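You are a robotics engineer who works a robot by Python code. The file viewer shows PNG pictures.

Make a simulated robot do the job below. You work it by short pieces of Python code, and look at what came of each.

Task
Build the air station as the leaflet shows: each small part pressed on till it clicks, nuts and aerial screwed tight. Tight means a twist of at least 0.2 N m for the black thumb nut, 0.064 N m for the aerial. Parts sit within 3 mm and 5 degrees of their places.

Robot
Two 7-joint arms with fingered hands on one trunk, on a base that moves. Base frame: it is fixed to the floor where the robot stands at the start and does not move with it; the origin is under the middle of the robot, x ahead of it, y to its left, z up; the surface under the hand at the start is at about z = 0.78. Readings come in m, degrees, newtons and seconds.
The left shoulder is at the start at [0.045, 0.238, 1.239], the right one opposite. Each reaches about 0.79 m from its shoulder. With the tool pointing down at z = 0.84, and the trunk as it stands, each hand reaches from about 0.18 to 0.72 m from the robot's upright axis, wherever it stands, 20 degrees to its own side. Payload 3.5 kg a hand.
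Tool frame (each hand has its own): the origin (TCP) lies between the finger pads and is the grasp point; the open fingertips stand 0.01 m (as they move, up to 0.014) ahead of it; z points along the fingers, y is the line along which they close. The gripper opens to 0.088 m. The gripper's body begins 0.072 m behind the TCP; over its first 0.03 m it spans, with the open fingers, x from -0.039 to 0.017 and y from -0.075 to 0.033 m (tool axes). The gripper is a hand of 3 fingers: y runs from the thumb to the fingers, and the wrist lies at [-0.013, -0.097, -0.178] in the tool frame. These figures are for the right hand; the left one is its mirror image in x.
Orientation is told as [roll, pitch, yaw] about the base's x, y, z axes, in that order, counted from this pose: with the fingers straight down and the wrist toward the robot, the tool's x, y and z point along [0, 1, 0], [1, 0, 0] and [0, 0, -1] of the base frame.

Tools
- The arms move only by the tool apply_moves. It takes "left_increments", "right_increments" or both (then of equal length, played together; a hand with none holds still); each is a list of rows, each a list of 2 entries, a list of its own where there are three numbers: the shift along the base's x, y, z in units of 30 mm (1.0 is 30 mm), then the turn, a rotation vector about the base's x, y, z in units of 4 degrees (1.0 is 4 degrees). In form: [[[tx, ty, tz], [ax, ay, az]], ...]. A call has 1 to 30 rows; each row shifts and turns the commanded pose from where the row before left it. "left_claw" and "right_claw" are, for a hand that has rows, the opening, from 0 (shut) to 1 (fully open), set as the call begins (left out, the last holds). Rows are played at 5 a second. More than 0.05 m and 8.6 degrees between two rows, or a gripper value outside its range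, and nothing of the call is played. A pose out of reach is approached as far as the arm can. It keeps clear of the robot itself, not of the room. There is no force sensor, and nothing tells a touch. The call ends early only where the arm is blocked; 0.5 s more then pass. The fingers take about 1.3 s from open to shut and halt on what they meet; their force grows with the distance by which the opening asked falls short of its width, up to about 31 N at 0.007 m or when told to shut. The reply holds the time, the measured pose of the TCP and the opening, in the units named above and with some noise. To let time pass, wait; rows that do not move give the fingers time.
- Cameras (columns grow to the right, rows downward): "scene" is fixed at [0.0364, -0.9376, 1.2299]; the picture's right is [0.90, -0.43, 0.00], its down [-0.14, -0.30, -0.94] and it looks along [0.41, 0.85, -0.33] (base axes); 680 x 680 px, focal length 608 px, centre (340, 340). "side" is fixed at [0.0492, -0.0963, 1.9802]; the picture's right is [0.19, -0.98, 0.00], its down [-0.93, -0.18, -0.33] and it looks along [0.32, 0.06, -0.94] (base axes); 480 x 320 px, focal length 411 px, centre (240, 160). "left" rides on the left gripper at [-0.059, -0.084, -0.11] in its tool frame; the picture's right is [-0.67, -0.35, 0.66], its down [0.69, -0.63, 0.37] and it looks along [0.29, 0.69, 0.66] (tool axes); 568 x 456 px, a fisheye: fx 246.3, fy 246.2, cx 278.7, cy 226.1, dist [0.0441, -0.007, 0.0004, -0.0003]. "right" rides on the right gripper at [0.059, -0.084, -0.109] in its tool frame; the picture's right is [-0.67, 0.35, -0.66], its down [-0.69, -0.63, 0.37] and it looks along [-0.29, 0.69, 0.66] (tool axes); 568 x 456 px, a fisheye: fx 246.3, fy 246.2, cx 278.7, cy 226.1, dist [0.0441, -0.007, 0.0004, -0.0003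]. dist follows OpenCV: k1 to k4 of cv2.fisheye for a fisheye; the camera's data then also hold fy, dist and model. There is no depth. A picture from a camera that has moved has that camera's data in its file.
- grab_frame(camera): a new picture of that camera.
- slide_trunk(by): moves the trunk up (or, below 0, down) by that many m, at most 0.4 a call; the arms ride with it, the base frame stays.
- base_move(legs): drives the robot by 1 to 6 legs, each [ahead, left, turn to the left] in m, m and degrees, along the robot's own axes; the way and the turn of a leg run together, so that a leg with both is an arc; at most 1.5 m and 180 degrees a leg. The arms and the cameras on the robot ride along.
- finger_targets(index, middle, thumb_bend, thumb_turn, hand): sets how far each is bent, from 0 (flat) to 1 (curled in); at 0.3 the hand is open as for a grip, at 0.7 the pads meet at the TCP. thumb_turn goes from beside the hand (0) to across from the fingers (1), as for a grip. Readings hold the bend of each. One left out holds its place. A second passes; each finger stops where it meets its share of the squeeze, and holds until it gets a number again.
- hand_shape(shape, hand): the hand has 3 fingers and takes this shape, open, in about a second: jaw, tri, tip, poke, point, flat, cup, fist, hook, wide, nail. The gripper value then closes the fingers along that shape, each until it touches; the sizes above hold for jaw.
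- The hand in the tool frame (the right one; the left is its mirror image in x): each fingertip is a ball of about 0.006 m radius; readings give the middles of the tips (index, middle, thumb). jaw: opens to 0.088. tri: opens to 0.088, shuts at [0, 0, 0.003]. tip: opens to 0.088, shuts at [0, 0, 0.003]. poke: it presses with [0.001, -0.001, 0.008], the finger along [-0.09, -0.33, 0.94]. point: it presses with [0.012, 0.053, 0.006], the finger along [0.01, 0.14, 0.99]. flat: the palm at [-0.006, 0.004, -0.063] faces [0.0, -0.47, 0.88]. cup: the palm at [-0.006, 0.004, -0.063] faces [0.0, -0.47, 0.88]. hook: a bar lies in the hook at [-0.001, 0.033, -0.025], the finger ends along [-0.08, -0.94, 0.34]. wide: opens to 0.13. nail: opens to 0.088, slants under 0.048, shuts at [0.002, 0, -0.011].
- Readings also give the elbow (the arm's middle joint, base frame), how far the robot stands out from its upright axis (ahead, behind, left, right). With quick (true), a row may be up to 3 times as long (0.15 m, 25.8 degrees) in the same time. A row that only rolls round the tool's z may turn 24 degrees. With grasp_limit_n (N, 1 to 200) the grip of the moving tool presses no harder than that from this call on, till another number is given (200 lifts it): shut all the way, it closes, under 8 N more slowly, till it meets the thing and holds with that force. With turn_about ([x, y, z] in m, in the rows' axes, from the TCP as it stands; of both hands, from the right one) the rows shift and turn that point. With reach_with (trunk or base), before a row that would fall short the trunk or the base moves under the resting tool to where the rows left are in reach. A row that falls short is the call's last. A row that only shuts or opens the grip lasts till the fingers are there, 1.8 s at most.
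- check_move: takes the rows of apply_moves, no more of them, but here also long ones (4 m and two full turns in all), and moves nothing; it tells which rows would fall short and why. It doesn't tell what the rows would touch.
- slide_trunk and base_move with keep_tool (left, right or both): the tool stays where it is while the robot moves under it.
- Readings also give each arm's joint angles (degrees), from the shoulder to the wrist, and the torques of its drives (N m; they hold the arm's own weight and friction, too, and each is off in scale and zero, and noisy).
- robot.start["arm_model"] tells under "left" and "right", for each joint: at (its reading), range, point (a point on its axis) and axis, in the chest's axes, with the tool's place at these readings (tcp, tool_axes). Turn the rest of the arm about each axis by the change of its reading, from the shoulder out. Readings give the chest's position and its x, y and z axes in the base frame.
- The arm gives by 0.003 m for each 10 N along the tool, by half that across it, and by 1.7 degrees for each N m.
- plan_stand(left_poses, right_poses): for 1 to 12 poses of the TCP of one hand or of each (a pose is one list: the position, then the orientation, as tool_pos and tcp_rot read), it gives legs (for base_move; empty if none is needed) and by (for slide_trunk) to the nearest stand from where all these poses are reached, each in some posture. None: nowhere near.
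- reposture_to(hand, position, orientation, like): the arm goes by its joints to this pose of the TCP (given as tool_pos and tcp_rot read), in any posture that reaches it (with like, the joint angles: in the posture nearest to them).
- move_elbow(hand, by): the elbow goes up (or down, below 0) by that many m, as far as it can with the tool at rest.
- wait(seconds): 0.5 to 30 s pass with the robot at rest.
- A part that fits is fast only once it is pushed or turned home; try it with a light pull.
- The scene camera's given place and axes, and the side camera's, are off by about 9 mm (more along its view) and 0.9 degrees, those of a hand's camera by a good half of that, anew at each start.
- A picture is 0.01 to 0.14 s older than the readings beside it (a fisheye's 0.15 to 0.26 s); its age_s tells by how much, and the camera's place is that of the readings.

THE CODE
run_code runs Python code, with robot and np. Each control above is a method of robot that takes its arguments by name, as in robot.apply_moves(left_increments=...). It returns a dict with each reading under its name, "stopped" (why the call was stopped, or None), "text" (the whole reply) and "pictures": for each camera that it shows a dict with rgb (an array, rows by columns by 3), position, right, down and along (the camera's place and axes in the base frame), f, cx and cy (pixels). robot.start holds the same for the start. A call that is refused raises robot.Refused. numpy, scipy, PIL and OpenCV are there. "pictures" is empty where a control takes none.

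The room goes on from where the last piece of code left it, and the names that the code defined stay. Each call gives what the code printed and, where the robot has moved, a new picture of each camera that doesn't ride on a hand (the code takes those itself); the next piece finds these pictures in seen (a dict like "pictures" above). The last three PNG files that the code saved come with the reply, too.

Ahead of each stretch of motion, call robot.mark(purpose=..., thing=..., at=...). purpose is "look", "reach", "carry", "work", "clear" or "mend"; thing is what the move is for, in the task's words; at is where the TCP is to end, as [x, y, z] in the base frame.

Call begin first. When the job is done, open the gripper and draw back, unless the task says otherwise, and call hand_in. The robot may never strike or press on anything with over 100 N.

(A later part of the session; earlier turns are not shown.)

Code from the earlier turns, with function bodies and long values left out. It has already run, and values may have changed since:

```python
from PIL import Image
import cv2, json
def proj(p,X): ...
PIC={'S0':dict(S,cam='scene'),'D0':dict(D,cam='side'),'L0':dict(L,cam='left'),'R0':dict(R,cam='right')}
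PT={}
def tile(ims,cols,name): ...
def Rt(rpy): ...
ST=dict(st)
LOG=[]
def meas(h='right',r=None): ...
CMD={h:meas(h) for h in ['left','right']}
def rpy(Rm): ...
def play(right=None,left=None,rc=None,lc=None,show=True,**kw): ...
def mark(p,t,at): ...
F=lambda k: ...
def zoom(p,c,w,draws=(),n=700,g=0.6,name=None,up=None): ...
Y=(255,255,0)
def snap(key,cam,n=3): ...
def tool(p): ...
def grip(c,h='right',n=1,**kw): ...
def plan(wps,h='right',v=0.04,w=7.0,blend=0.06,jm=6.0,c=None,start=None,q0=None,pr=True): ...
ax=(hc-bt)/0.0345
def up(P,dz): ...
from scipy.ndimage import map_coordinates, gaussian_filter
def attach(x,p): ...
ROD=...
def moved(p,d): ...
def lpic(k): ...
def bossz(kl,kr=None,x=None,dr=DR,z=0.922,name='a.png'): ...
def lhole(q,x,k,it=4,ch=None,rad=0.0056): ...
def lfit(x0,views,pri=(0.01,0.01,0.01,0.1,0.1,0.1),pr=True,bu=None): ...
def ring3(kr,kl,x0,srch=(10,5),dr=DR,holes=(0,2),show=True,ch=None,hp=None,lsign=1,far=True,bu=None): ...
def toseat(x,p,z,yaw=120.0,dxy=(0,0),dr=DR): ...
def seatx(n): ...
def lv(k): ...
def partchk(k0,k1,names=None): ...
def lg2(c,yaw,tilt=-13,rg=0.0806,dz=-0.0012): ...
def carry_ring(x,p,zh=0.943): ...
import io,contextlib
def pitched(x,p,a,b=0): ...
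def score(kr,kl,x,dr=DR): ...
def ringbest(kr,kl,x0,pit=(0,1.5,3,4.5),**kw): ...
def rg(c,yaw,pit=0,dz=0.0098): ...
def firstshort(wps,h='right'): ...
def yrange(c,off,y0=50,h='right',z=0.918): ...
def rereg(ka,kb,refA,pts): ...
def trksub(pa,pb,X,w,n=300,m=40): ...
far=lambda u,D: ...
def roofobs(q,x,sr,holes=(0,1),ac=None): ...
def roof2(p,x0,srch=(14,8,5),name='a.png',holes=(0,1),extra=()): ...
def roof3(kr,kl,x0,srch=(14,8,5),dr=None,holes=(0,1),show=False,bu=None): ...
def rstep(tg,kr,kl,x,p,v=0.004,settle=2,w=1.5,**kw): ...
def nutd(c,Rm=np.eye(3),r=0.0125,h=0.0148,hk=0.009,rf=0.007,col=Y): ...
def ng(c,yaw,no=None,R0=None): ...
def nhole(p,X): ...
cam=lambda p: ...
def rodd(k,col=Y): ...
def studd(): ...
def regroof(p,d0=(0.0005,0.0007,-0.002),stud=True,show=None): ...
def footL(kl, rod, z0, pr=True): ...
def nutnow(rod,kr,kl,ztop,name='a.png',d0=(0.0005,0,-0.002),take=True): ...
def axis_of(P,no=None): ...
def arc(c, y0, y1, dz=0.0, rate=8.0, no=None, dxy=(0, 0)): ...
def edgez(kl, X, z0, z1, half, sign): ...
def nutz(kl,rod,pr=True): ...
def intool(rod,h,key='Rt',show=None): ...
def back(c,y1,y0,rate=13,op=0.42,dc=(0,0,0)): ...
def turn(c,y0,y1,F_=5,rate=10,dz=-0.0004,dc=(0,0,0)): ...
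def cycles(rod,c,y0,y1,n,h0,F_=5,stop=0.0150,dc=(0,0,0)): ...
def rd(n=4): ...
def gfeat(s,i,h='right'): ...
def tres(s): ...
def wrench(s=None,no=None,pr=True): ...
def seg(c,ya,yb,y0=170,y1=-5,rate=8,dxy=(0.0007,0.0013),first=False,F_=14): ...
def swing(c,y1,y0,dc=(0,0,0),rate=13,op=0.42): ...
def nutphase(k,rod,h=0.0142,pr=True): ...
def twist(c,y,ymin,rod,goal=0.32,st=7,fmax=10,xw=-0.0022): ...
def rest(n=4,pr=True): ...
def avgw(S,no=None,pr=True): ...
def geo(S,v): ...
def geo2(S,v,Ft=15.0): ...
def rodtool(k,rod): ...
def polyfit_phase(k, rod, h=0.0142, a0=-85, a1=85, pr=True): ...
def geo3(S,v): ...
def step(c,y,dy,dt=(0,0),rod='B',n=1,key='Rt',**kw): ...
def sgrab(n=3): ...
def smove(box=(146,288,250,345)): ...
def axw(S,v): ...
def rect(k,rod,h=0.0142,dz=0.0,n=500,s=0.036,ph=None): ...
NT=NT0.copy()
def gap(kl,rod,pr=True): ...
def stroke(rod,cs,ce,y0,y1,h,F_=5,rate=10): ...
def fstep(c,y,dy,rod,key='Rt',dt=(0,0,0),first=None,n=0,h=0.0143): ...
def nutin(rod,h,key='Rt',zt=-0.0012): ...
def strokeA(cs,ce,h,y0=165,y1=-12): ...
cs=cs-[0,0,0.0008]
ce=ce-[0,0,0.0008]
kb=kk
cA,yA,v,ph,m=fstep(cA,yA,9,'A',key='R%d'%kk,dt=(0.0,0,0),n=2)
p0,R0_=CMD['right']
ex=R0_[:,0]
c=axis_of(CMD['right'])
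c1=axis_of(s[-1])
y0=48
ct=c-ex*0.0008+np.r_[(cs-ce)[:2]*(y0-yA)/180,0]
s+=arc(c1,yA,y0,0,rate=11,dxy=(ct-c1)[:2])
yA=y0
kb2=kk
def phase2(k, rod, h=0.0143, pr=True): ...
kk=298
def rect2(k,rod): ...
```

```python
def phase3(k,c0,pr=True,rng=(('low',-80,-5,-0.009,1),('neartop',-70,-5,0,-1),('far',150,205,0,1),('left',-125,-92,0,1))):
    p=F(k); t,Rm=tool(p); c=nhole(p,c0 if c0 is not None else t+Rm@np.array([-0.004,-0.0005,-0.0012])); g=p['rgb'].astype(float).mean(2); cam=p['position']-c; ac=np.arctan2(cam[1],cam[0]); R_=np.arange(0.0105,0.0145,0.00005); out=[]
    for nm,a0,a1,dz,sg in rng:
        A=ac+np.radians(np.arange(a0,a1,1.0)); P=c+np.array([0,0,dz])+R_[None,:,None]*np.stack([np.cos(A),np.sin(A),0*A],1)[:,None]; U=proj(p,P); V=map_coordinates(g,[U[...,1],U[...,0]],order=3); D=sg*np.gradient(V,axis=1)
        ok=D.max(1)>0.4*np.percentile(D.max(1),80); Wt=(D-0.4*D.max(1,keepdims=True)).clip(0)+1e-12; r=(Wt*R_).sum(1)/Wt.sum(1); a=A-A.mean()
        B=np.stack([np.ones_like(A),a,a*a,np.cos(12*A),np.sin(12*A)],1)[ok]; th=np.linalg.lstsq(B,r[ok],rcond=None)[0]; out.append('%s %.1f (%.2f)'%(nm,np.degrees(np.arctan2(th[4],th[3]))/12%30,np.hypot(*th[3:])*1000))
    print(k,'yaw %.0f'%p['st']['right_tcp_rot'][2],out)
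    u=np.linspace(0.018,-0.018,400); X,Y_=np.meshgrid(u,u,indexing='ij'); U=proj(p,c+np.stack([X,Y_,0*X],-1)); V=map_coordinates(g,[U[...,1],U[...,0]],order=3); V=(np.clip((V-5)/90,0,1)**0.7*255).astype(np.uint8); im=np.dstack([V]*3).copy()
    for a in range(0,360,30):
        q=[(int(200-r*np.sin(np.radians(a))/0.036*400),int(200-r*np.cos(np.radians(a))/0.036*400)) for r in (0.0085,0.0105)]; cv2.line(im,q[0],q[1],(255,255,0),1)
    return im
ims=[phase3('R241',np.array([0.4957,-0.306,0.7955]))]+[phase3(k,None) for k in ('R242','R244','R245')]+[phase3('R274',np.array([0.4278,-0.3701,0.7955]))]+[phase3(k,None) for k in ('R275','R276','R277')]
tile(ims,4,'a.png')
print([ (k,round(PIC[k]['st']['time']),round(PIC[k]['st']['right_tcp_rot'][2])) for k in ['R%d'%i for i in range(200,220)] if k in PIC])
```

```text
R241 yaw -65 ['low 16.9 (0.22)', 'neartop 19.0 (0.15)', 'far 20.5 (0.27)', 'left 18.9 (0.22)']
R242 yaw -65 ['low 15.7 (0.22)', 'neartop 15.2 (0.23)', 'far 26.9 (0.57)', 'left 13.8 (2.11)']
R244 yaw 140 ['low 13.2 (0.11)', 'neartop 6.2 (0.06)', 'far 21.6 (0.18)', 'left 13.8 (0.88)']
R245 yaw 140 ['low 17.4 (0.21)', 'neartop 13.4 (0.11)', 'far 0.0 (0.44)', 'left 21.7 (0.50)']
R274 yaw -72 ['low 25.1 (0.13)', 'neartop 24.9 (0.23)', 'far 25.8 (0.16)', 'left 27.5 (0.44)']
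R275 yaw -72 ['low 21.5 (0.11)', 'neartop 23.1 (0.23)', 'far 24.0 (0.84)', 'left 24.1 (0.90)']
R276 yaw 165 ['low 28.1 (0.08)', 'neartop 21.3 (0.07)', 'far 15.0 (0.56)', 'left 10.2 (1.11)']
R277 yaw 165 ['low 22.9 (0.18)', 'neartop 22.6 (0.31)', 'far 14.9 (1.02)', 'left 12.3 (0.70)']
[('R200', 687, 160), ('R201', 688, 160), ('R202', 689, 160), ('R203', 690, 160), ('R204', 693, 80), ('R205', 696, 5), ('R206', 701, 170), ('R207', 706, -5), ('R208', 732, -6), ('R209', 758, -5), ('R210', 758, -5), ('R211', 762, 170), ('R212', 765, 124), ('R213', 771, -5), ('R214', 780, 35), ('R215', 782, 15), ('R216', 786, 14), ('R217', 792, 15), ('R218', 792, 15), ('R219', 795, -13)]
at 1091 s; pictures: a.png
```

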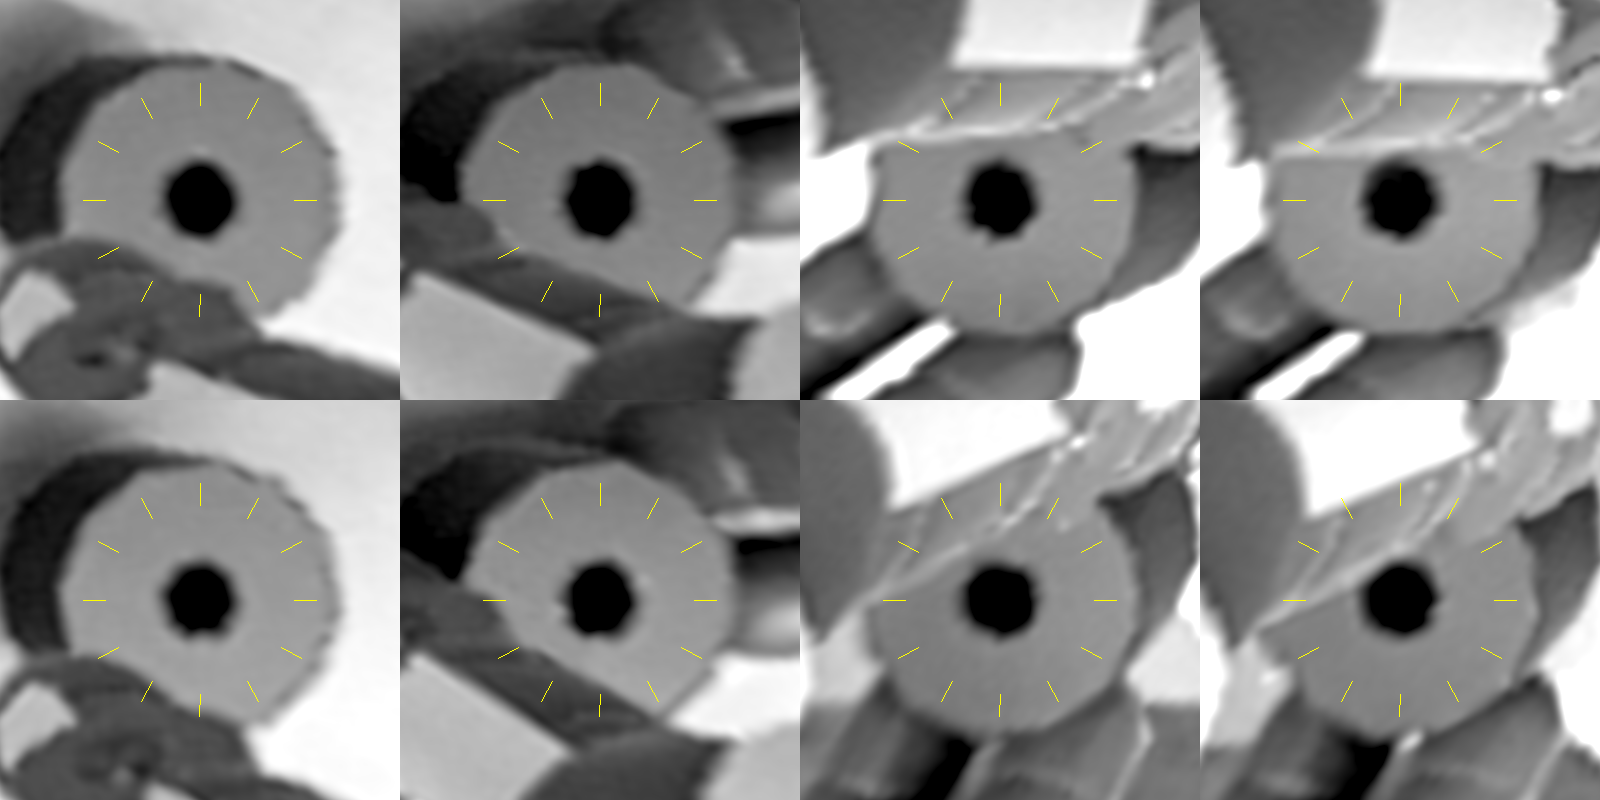

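```python
for k in ('R202','R203'): phase3(k,None)
phase3('R216',None)
D=[]
for s in LOG:
    if 'right_joint torques' not in s or s['time']<690: continue
    t=s['time']; wd=s['right_gripper_width']
    run=(690<t<771) or (856<t<955) or (995<t<1074)
    w=wrench(s,np.array([-0.0025,-0.0006,0.003]),pr=False); Rm=Rt(s['right_tcp_rot']); f=Rm.T@w[:3]
    if run or wd>0.03: D.append((t,s['right_tcp_rot'][2],f[0],f[1],f[2],w[5],wd<0.03,tres(s)[6]))
D=np.array(D); g=D[:,6]>0
print(len(D),g.sum(),'open mean %.3f sd %.3f'%(D[~g,5].mean(),D[~g,5].std()),'running mean %.3f sd %.3f'%(D[g,5].mean(),D[g,5].std()))
A=np.c_[np.ones(g.sum()),D[g,2:5]]; th=np.linalg.lstsq(A,D[g,5],rcond=None)[0]; r=D[g,5]-A@th; print(th.round(4),(np.sqrt(np.diag(np.linalg.inv(A.T@A)))*r.std()).round(4))
import matplotlib; matplotlib.use('Agg'); import matplotlib.pyplot as plt
fig,ax=plt.subplots(1,2,figsize=(12,4)); ax[0].scatter(D[g,2],D[g,5],c=D[g,1]); ax[0].grid(); ax[1].scatter(D[g,1],D[g,5],c='b'); ax[1].scatter(D[~g,1],D[~g,5],c='r'); ax[1].grid(); fig.savefig('a.png')
```

```text
R202 yaw 160 ['low 10.6 (0.15)', 'neartop 8.9 (0.10)', 'far 13.8 (0.74)', 'left 15.1 (0.05)']
R203 yaw 160 ['low 12.1 (0.22)', 'neartop 9.3 (0.12)', 'far 14.0 (1.03)', 'left 19.9 (0.17)']
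R216 yaw 14 ['low 18.4 (0.15)', 'neartop 20.4 (0.35)', 'far 18.1 (0.14)', 'left 18.0 (0.36)']
120 63 open mean -0.016 sd 0.049 running mean -0.045 sd 0.051
[-0.0408 -0.0023 -0.0009  0.008 ] [0.0085 0.0037 0.0049 0.0058]
Traceback (most recent call last):
  File "code435", line 14, in <module>
    import matplotlib; matplotlib.use('Agg'); import matplotlib.pyplot as plt
    ^^^^^^^^^^^^^^^^^
ModuleNotFoundError: No module named 'matplotlib'
at 1091 s; pictures: none, as the robot has not moved
```

```python
mark('work','thumb nut 3',ng(cA,25,NT)[0])
Rm=CMD['right'][1]; cA=axis_of(CMD['right'])+Rm@np.array([0.0003,-0.0007,-0.0004])
cA,yA,v,ph,m=fstep(cA,yA,14,'A',key='R%d'%kk,first=200,n=1); kk+=1
if ST['right_fingertips'][2][0]<0.004 and m[5]>-0.33:
    cA,yA,v,ph,m=fstep(cA,yA,7,'A',key='R%d'%kk,dt=(0.0008,0,0),n=3); kk+=1
```

```text
t1093.7 yaw 33 n=2 F tool [-7.8 -3.6 -2.9] Tz -0.222 [-0.18 -0.26] tips [[4.4, 11.0, 1.9], [-8.9, 14.9, 2.4], [-0.1, -15.0, 1.8]] [0.67, 0.62, 0.6, 1.0]
      in tool [-6.3 -0.1 -3. ] phase 5.9
t1095.9 yaw 26 n=4 F tool [-8.6 -2.1 -3.4] Tz -0.269 [-0.27 -0.28 -0.29 -0.24] tips [[7.8, 7.9, 1.8], [-12.7, 14.7, 2.6], [0.3, -15.5, 2.2]] [0.69, 0.62, 0.6, 1.0]
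      in tool [-6.9  0.8 -2.2] phase 1.3
at 1096 s; pictures: scene, side
```

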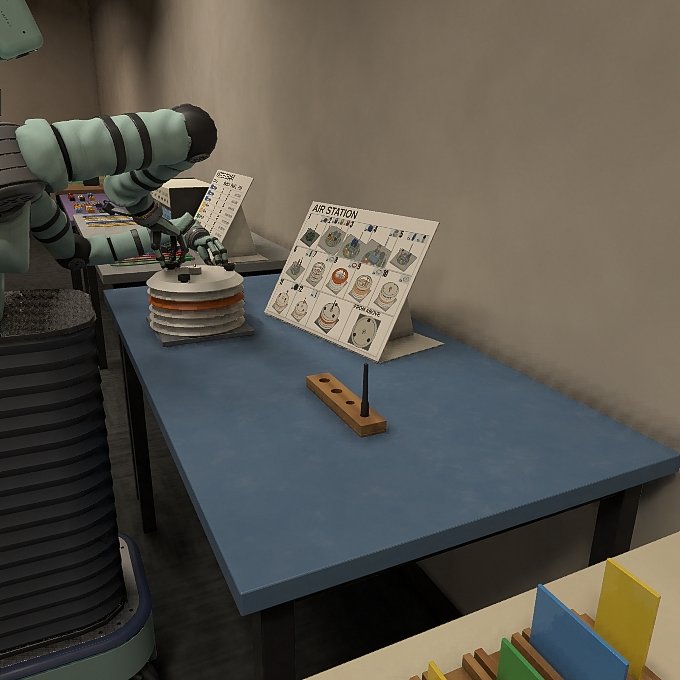

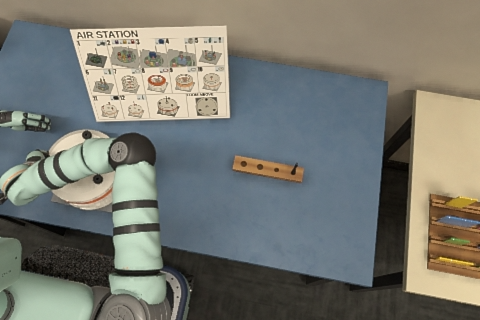

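```python
XA=np.array(PT['aer']); print(XA); Xm=np.r_[XA[:2],0.835]; L_=[]
for k,p in PIC.items():
    try:
        q=F(k); d=Xm-q['position']; r=np.linalg.norm(d); ca=d@q['along']/r; u=proj(q,Xm)
        if ca>0.3 and 20<u[0]<q['rgb'].shape[1]-20 and 20<u[1]<q['rgb'].shape[0]-20: L_.append((r/q['f']*1000,k,r,np.degrees(np.arcsin(-d[2]/r))))
    except Exception as e: pass
L_.sort(); print([(k,round(a,2),round(r,2),round(e)) for a,k,r,e in L_[:14]])
tile([zoom(F(k),Xm,0.13,(),n=400,g=0.6)['im'] for a,k,r,e in L_[:8]],4,'a.png')
```

```text
[ 0.4536 -0.1853  0.8859]
[('R83', np.float64(0.67), np.float64(0.16), 38), ('R84', np.float64(0.75), np.float64(0.18), 45), ('R82', np.float64(0.76), np.float64(0.19), 47), ('R187', np.float64(0.81), np.float64(0.2), 25), ('R122', np.float64(0.82), np.float64(0.2), 35), ('R121', np.float64(0.83), np.float64(0.2), 35), ('R188', np.float64(0.84), np.float64(0.21), 29), ('R186', np.float64(0.87), np.float64(0.21), 33), ('R109', np.float64(0.97), np.float64(0.24), 29), ('R108', np.float64(0.97), np.float64(0.24), 29), ('R110', np.float64(1.04), np.float64(0.26), 34), ('R197', np.float64(1.05), np.float64(0.26), 16), ('R179', np.float64(1.05), np.float64(0.26), 20), ('R107', np.float64(1.06), np.float64(0.26), 36)]
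at 1096 s; pictures: a.png
```

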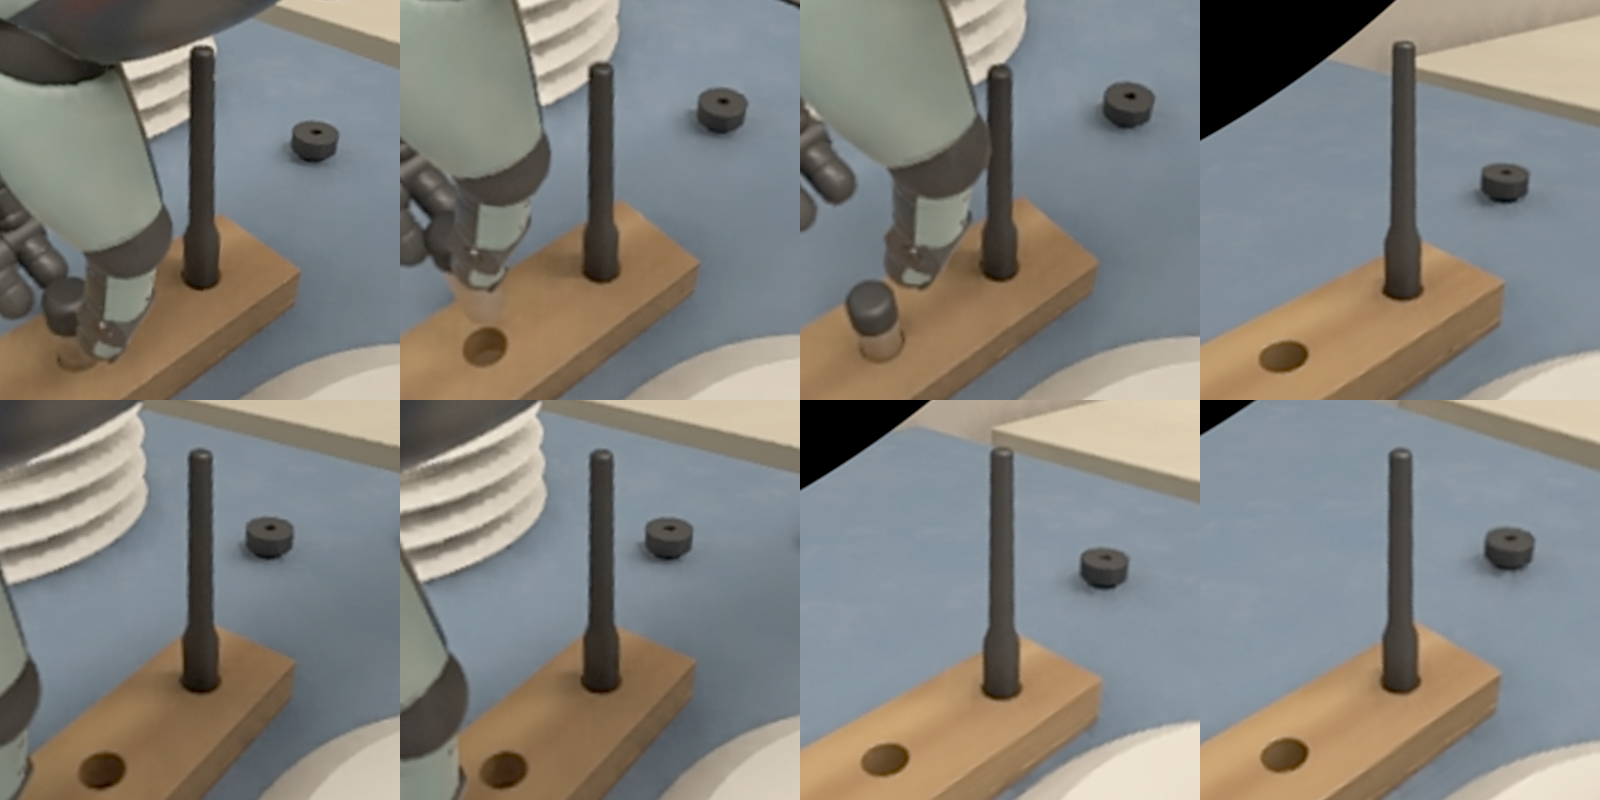

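```python
def sideview(p,X,z0,z1,half=0.02,res=0.0001):
    v=(X-p['position'])*[1,1,0]; v/=np.linalg.norm(v); s_=np.array([v[1],-v[0],0]); zs=np.arange(z1,z0,-res); us=np.arange(-half,half,res)
    P=np.array([X[0],X[1],0])+zs[:,None,None]*np.array([0,0,1.])+us[None,:,None]*s_; U=proj(p,P)
    im=np.dstack([map_coordinates(p['rgb'][...,c].astype(float),[U[...,1],U[...,0]],order=3) for c in range(3)]); return im,zs,us,s_
ims=[]
for k in ('R187','R197','R188','R122'):
    im,zs,us,s_=sideview(F(k),XA,0.79,0.895); g=im.mean(2); o=[]
    for z in (0.805,0.81,0.815,0.818,0.821,0.824,0.827,0.83,0.84,0.86,0.88):
        j=np.argmin(abs(zs-z)); row=g[j-3:j+4].mean(0); d=np.gradient(row); m_=abs(us)<0.011; a=us[m_][d[m_].argmin()]; b=us[m_][d[m_].argmax()]; o.append('%.3f: %.1f@%.1f'%(z,(b-a)*1000,(a+b)*500))
    print(k,s_.round(2),o)
    im=(np.clip(im/255,0,1)**0.6*255).astype(np.uint8).copy()
    for z in np.arange(0.79,0.8951,0.005):
        j=int((0.895-z)/0.0001); cv2.line(im,(0,j),(20,j),Y,1); cv2.putText(im,'%.3f'%z,(24,j+4),0,0.45,Y,1)
    ims.append(im)
Image.fromarray(np.hstack(ims)).save('a.png')
```

```text
R187 [-0.7  -0.71  0.  ] ['0.805: 12.6@0.9', '0.810: 12.6@0.8', '0.815: 12.9@0.8', '0.818: 12.7@0.7', '0.821: 12.0@0.8', '0.824: 10.0@0.8', '0.827: 8.7@0.8', '0.830: 8.4@0.9', '0.840: 8.1@0.9', '0.860: 7.6@1.0', '0.880: 6.9@1.0']
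R197 [-0.91  0.41  0.  ] ['0.805: 12.3@-0.8', '0.810: 12.6@-0.8', '0.815: 12.6@-1.0', '0.818: 12.6@-0.8', '0.821: 11.4@-0.9', '0.824: 9.6@-0.7', '0.827: 8.6@-0.8', '0.830: 8.5@-1.1', '0.840: 20.8@-0.5', '0.860: 19.8@0.9', '0.880: -7.1@5.6']
R188 [-0.71 -0.71  0.  ] ['0.805: 12.8@0.3', '0.810: 12.6@0.3', '0.815: 12.6@0.3', '0.818: 12.4@0.4', '0.821: 11.7@0.4', '0.824: 9.3@0.2', '0.827: 8.4@0.3', '0.830: 8.6@0.4', '0.840: 8.3@0.3', '0.860: 7.5@0.3', '0.880: 6.9@0.3']
R122 [-0.8  -0.59  0.  ] ['0.805: 12.6@0.1', '0.810: 12.6@0.2', '0.815: 12.7@0.0', '0.818: 13.0@-0.1', '0.821: 11.9@0.0', '0.824: 9.7@-0.1', '0.827: 8.8@0.1', '0.830: 8.7@0.1', '0.840: 8.5@0.0', '0.860: 7.5@-0.1', '0.880: 6.9@0.0']
at 1096 s; pictures: a.png
```

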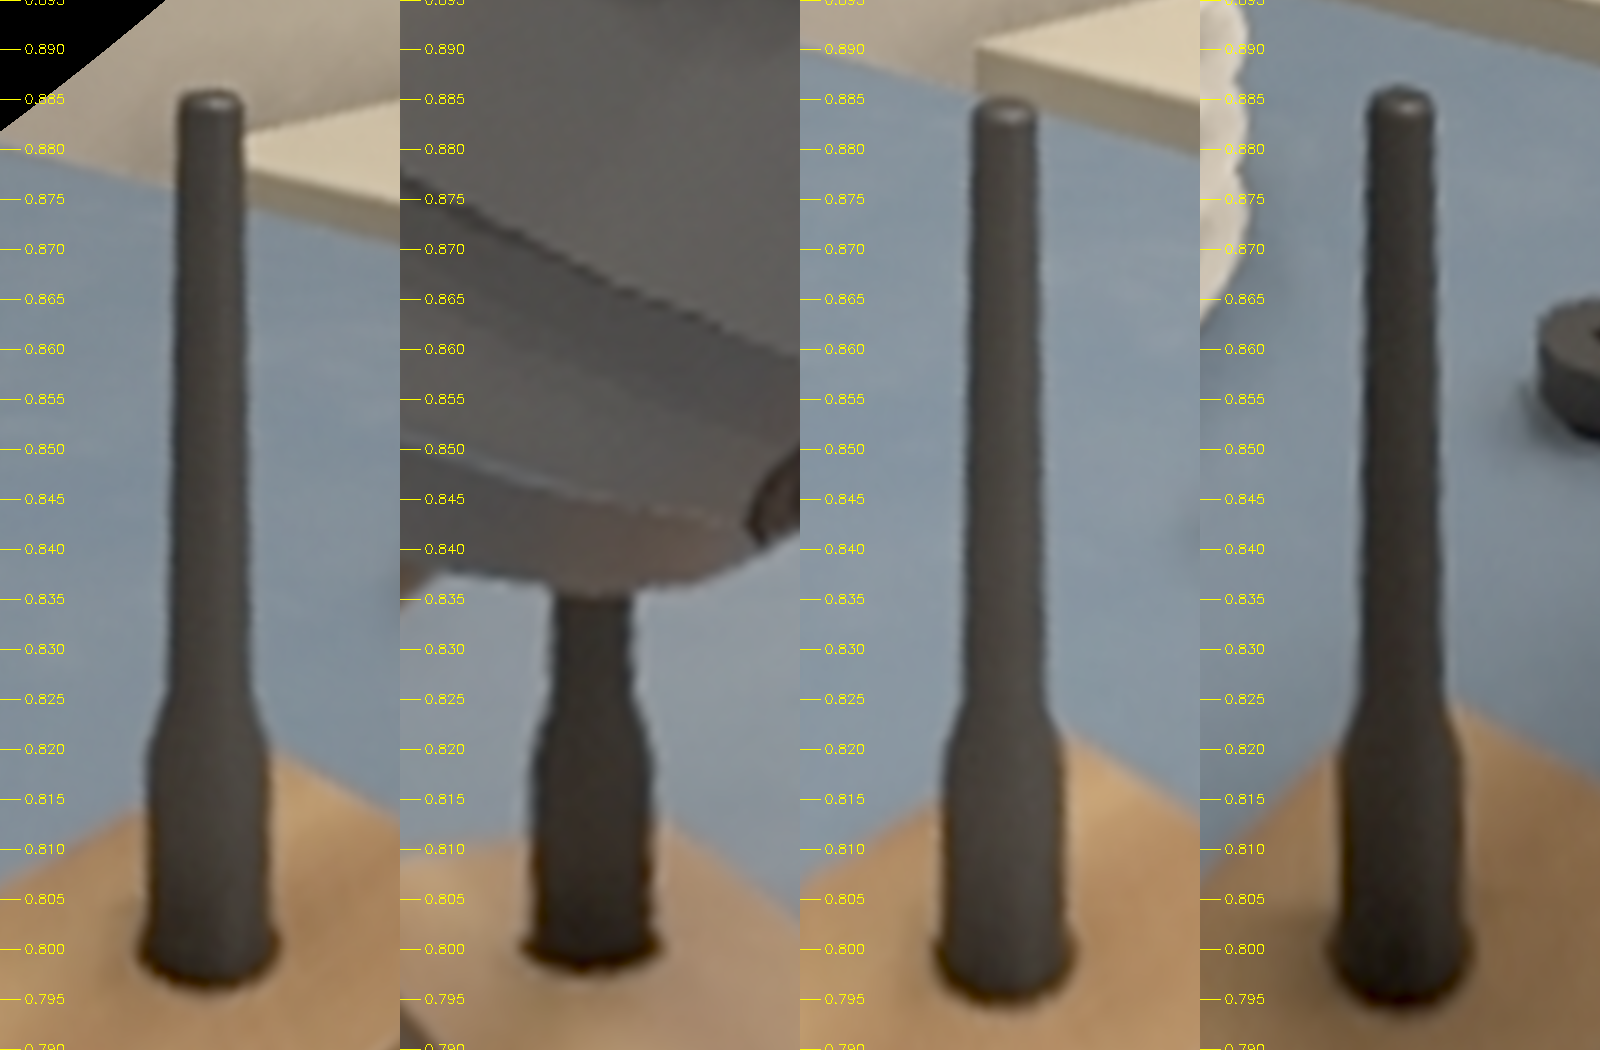

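```python
def handview(kl,kr_state,x=-0.002,res=0.0002):
    p=lpic(kl); s=p['st']; t=np.array(s['right_tool_pos'])+[0.0003,0.0005,-0.0015]; Rm=Rt(s['right_tcp_rot']); ys=np.arange(0.06,-0.08,-res); zs=np.arange(-0.11,0.02,res)
    P=t+x*Rm[:,0]+ys[None,:,None]*Rm[:,1]+zs[:,None,None]*Rm[:,2]; U=proj(p,P)
    im=np.dstack([map_coordinates(p['rgb'][...,c].astype(float),[U[...,1],U[...,0]],order=3) for c in range(3)]); im=(np.clip(im/255,0,1)**0.6*255).astype(np.uint8).copy()
    for z in np.arange(-0.11,0.0101,0.01):
        j=int((z+0.11)/res); cv2.line(im,(290,j),(310,j),Y,1); cv2.putText(im,'%d'%round(z*1000),(314,j+4),0,0.45,Y,1)
    print(kl,s['right_tcp_rot'],Rm.T@(p['position']-t)); return im
Image.fromarray(np.hstack([handview('L176',None),handview('L175',None)])).save('a.png')
```

```text
L176 [0.0, 8.6, 19.5] [0.2459 0.1707 0.0072]
L175 [0.0, 8.6, 19.5] [0.2459 0.1707 0.0072]
at 1096 s; pictures: a.png
```

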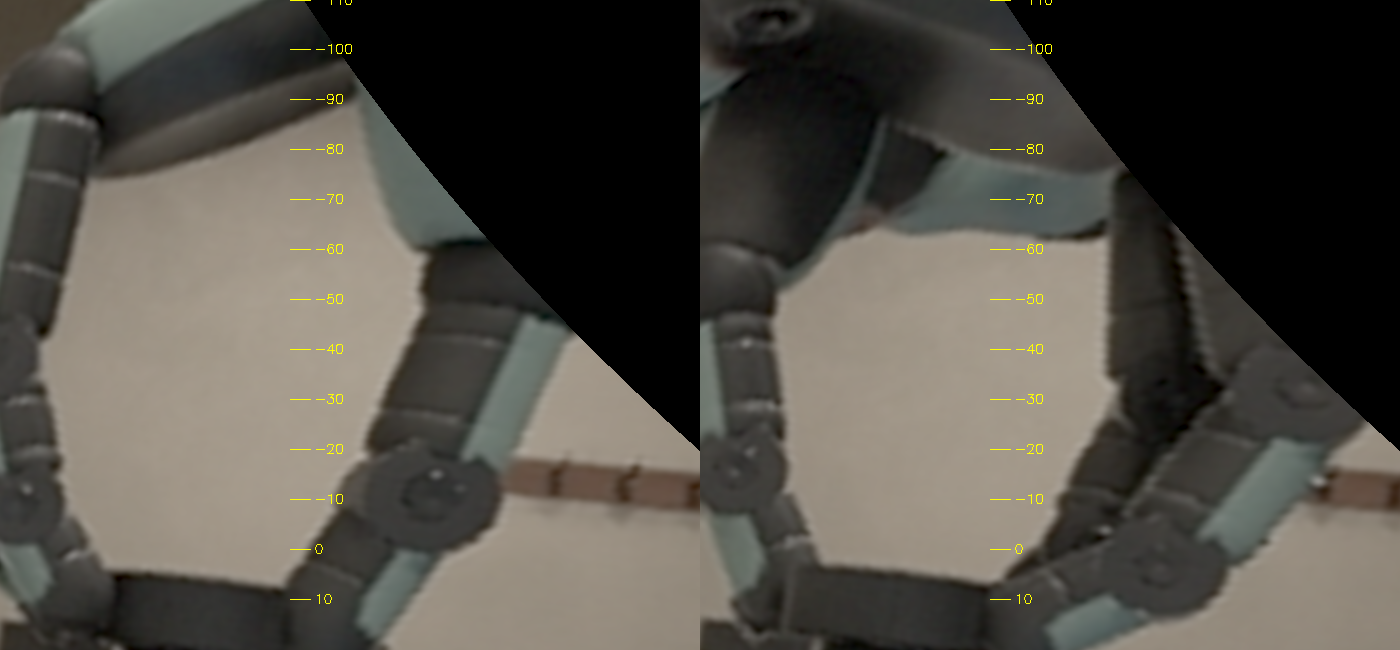

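```python
def handview(kl,x=-0.002,res=0.0002,ys=None):
    p=lpic(kl); s=PIC[kl]['st']; t=np.array(s['right_tool_pos'])+[0.0003,0.0005,-0.0015]; Rm=Rt(s['right_tcp_rot']); ys=np.arange(0.06,-0.08,-res); zs=np.arange(-0.11,0.02,res)
    P=t+x*Rm[:,0]+ys[None,:,None]*Rm[:,1]+zs[:,None,None]*Rm[:,2]; U=proj(p,P)
    im=np.dstack([map_coordinates(p['rgb'][...,c].astype(float),[U[...,1],U[...,0]],order=3) for c in range(3)]); im=(np.clip(im/255,0,1)**0.6*255).astype(np.uint8).copy()
    for z in np.arange(-0.11,0.0101,0.01):
        j=int((z+0.11)/res); cv2.line(im,(290,j),(310,j),Y,1); cv2.putText(im,'%d'%round(z*1000),(314,j+4),0,0.45,Y,1)
    print(kl,s['right_tcp_rot'],Rm.T@(p['position']-t)); return im
Image.fromarray(np.hstack([handview('L176'),handview('L175')])).save('a.png')
```

```text
L176 [0.2, -0.3, -12.5] [ 0.1969 -0.0061  0.0164]
L175 [0.0, -0.3, 164.7] [-0.2033  0.0127  0.0162]
at 1096 s; pictures: a.png
```

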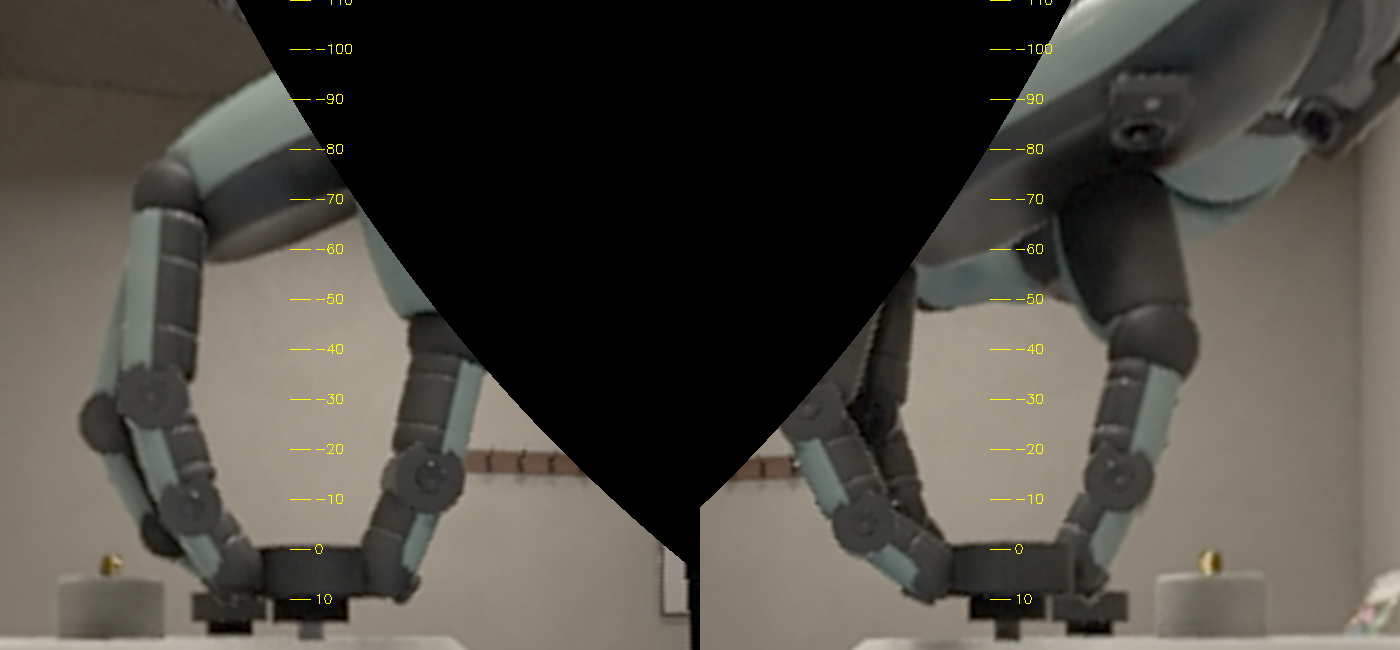

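```python
p0,R0_=CMD['right']; mark('clear','thumb nut 3',meas('right')[0]+[0,0,0.025])
play(right=[(p0,R0_),(p0+[0,0,0.001],R0_),(p0+[0,0,0.008],R0_),(p0+[0,0,0.018],R0_),(p0+[0,0,0.025],R0_),(p0+[0,0,0.025],R0_)],rc=0.42,grasp_limit_n=200)
snap('R%d'%kk,'right',n=6); phase2('R%d'%kk,'A'); kk+=1
snap('L179','left',n=6); [nutz('L179',r_) for r_ in 'ABC']
CMD['right']=(meas('right')[0],Rt((0,0,ST['right_tcp_rot'][2])))
NA=np.array([-0.003,0.0003,0.0])
GA=ng(np.r_[XA[:2],0.8245],-52,NA)
wps=[up(CMD['right'],0.015),ng((0.39,0.14,0.975),-12),up(GA,0.105),up(GA,0.075),up(GA,0.022)]
print(firstshort(wps)); s=plan(wps,v=0.04,w=8,blend=0.025,jm=7.5)
print(np.array([np.r_[x[0],rpy(x[1])[2]] for x in s]).round(3)[-12:])
Image.fromarray(zoom(lpic('L179'),np.array([0.35,0.42,0.915]),0.2,(),n=1200,g=0.6)['rgb'][350:850]).save('a.png')
```

```text
t1098.3 right [0.2933 0.4709 0.9451] [ 0.2 -0.1 26.1] err mm [-1.3 -1.4  7.1] w 0.0386 q [114, 15, -90, 107, 83, -84, 125] el [0.28, 0.16, 1.22]
R300 ['low 28.0 (0.20)', 'neartop 0.6 (0.17)', 'far 21.9 (0.21)', 'left 21.8 (0.17)']
L179 top 922.26 roofline 907.33 diff 14.93
L179 top 921.88 roofline 907.33 diff 14.55
L179 top 921.97 roofline 907.33 diff 14.64
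(None, '')
rows 22 q2 max 89 q range [87, 15, -110, 91, 71, -89, 114] [115, 89, -89, 130, 85, -60, 136] end [87, 81, -110, 91, 71, -60, 120] ikerr 0.0001 elbow z min 1.19 end el [ 0.16 -0.17  1.19]
[[  0.398   0.108   0.969 -16.317]
 [  0.406   0.07    0.964 -20.94 ]
 [  0.413   0.032   0.959 -25.562]
 [  0.421  -0.005   0.953 -30.184]
 [  0.428  -0.043   0.948 -34.806]
 [  0.436  -0.081   0.943 -39.428]
 [  0.443  -0.118   0.938 -44.051]
 [  0.45   -0.155   0.933 -48.529]
 [  0.456  -0.182   0.919 -52.   ]
 [  0.456  -0.183   0.885 -52.   ]
 [  0.456  -0.183   0.858 -52.   ]
 [  0.456  -0.183   0.846 -52.   ]]
at 1098 s; pictures: scene, side, a.png
```

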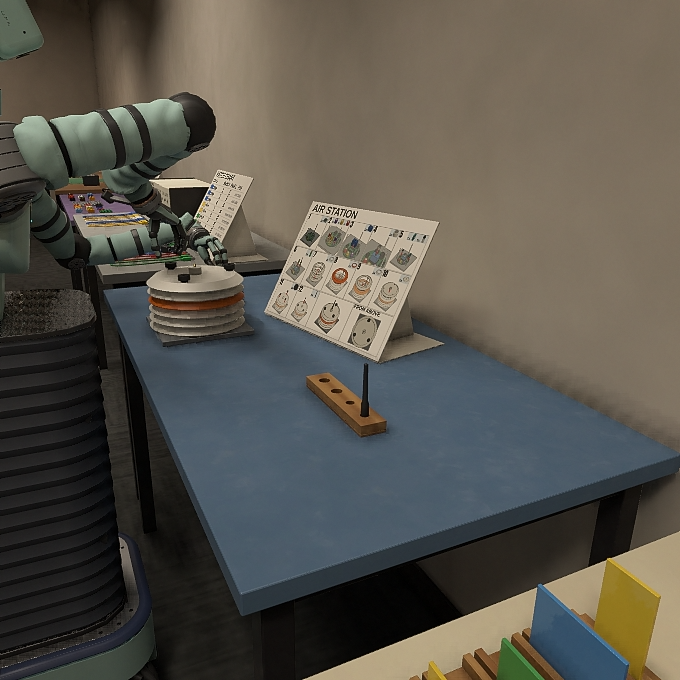

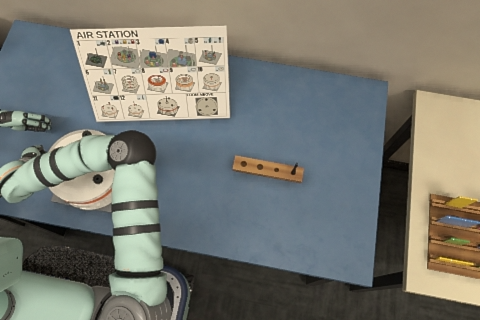

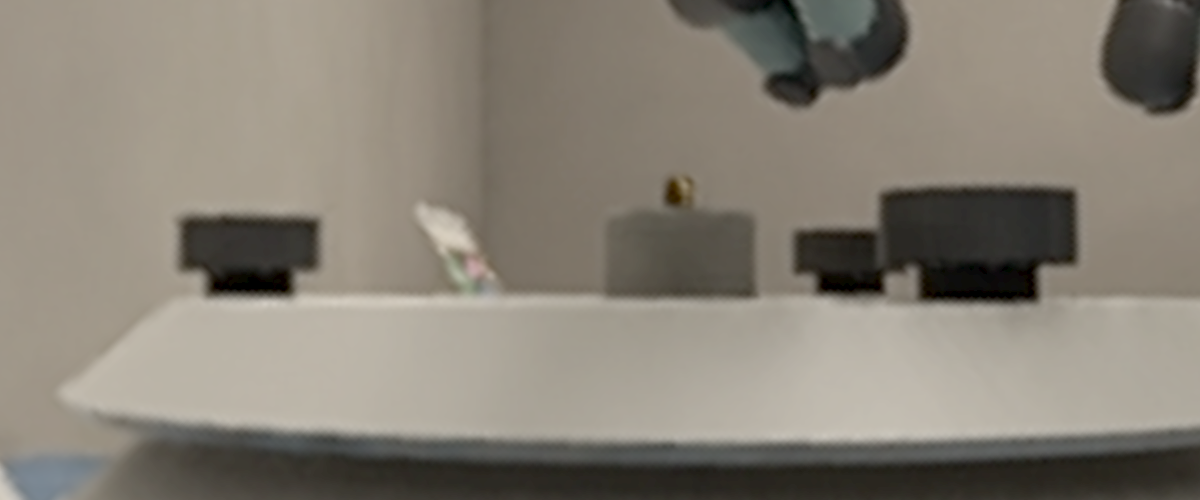

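```python
snap('R%d'%kk,'right',n=12); phase2('R%d'%kk,'A'); phase2('R273','C'); nutphase('R%d'%kk,'A'); kk+=1
tile([rect('R%d'%(kk-1),'A'),rect('R273','C'),rect('R297','A'),rect('R%d'%(kk-1),'A',dz=-0.009),rect('R273','C',dz=-0.009),rect('R297','A',dz=-0.009)],3,'a.png')
```

```text
R301 ['low 28.1 (0.21)', 'neartop 0.8 (0.13)', 'far 22.0 (0.20)', 'left 22.0 (0.17)']
R273 ['low 29.7 (0.18)', 'neartop 6.4 (0.29)', 'far 4.5 (0.07)', 'left 28.8 (0.25)']
    in tool [-5.5  0.6 20.9] phase 27.9 amp 0.23
at 1098 s; pictures: a.png
```

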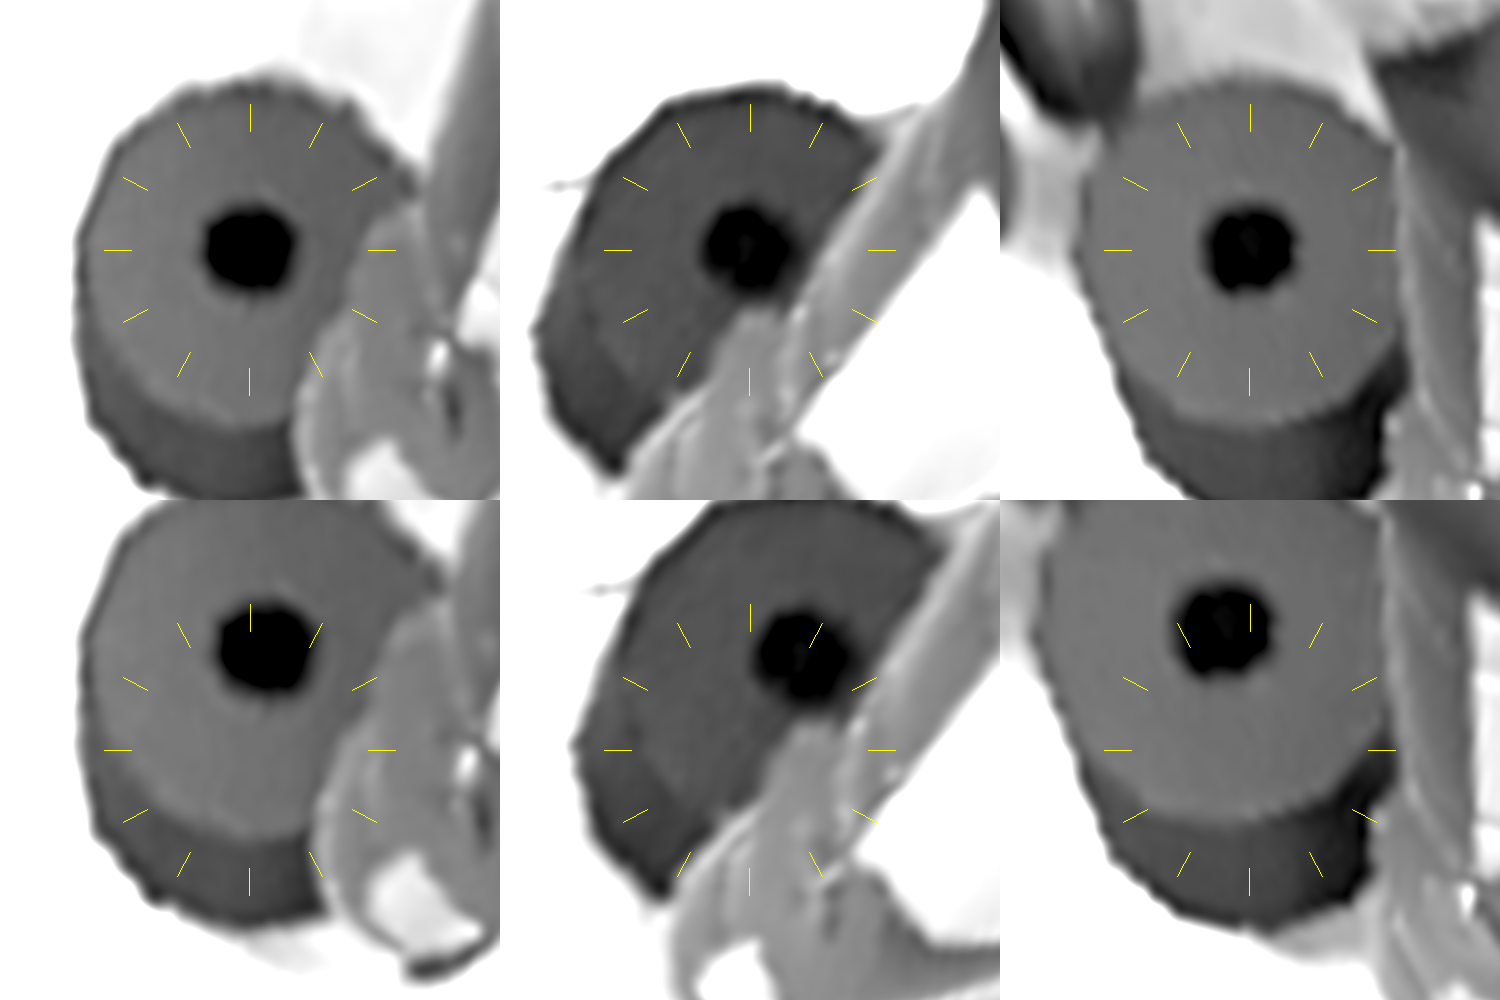

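```python
wps=[up(CMD['right'],0.015),ng((0.39,0.14,0.975),-12),up(GA,0.105),up(GA,0.088)]
s=plan(wps,v=0.04,w=8,blend=0.02,jm=7.5)
s=s[:-1]+[up(GA,0.085),up(GA,0.066),up(GA,0.045),up(GA,0.028),up(GA,0.022),up(GA,0.022)]
print(np.array([np.r_[x[0],rpy(x[1])[2]] for x in s]).round(3)[-10:])
mark('reach','aerial',GA[0]); play(right=s,rc=0.42)
snap('R302','right',n=5); p=F('R302'); t,Rm=tool(p); print(Rm.T@(np.r_[XA[:2],0.8245]-t))
def aerd(b,R=np.eye(3),L=0.1):
    th=np.linspace(0,2*np.pi,40); o=[]
    for z,r in ((0.0,0.0064),(0.015,0.0064),(0.0355,0.0064),(0.041,0.0043),(L,0.0034)):
        o.append(('line',b+(R@np.c_[r*np.cos(th),r*np.sin(th),z+0*th].T).T,Y))
    return o
BA=np.r_[XA[:2],0.7845]
tile([zoom(p,np.r_[XA[:2],0.83],0.13,aerd(BA),n=800,g=0.6)['im']],1,'a.png')
```

```text
rows 20 q2 max 89 q range [95, 15, -108, 95, 79, -89, 113] [115, 89, -89, 130, 85, -67, 136] end [95, 87, -108, 95, 79, -67, 114] ikerr 0.0001 elbow z min 1.22 end el [ 0.14 -0.18  1.22]
[[  0.438  -0.094   0.942 -41.031]
 [  0.446  -0.132   0.936 -45.685]
 [  0.453  -0.168   0.931 -49.974]
 [  0.456  -0.183   0.922 -51.969]
 [  0.456  -0.183   0.91  -52.   ]
 [  0.456  -0.183   0.891 -52.   ]
 [  0.456  -0.183   0.87  -52.   ]
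 [  0.456  -0.183   0.852 -52.   ]
 [  0.456  -0.183   0.846 -52.   ]
 [  0.456  -0.183   0.846 -52.   ]]
t1104.0 right [ 0.4552 -0.1809  0.8473] [  0.2  -0.3 -52. ] err mm [-0.6  2.3  0.8] w 0.0386 q [87, 82, -110, 92, 70, -61, 121] el [0.16, -0.17, 1.19]
[-0.0038  0.0017  0.0226]
at 1104 s; pictures: scene, side, a.png
```

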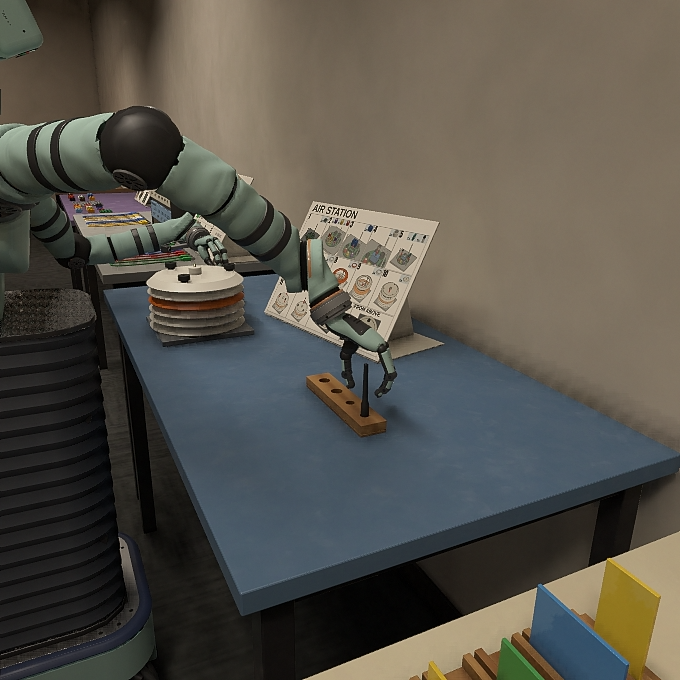

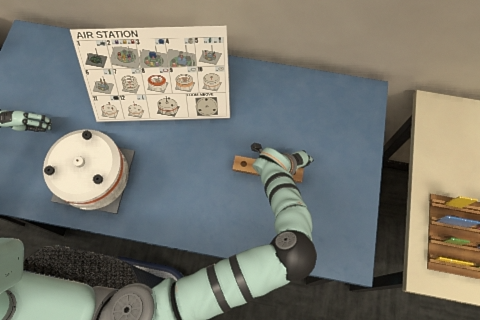

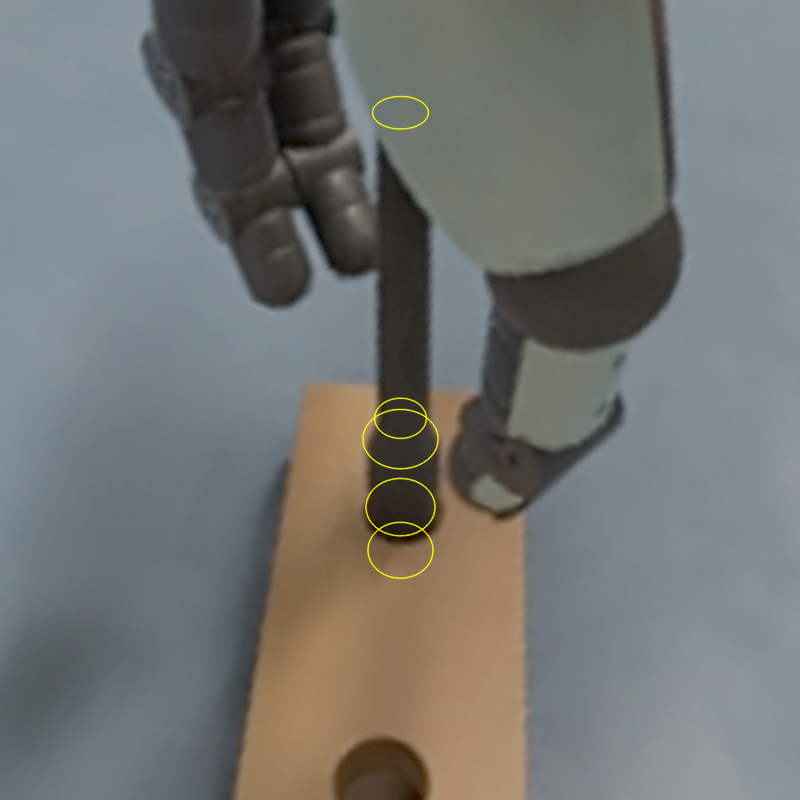

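```python
p0,R0_=CMD['right']; e=R0_@np.array([-0.0009,0.0007,0]); mark('reach','aerial',meas('right')[0]+e-[0,0,0.0225])
play(right=[(p0+e*f-[0,0,z],R0_) for f,z in ((0.6,0.008),(1,0.016),(1,0.021),(1,0.0228),(1,0.0228))],rc=0.3); wrench()
snap('R303','right',n=4)
grip(0.0,grasp_limit_n=3); wrench(); print(ST['right_fingertips'])
snap('R304','right',n=5); t,Rm=tool(F('R304')); print(Rm.T@(np.r_[XA[:2],0.8245]-t))
tile([zoom(F(k),np.r_[XA[:2],0.825],0.09,aerd(BA),n=700,g=0.6)['im'] for k in ('R303','R304')],2,'a.png')
```

```text
t1105.1 right [ 0.4574 -0.1839  0.8252] [  0.2  -0.2 -52. ] err mm [1.9 0.4 1.5] w 0.0228 q [84, 80, -109, 90, 68, -59, 122] el [0.17, -0.17, 1.18]
t1105.1 yaw -52 hand on thing: F [ 0.5 -0.5 -0.3] T [-0.01  0.   -0.02] +-0.07
t1106.4 right [ 0.4576 -0.1837  0.8256] [  0.2  -0.3 -52. ] err mm [2.1 0.6 1.9] w 0.0006 q [84, 80, -109, 90, 68, -59, 122] el [0.16, -0.17, 1.19]
t1106.4 yaw -52 hand on thing: F [-1.7  0.2  1.5] T [-0.    0.   -0.02] +-0.07
[[0.0049, 0.0051, 0.0029], [-0.009, 0.0087, 0.0035], [0.0001, -0.0088, 0.0031]]
[-0.0033 -0.0009  0.0006]
at 1106 s; pictures: scene, side, a.png
```

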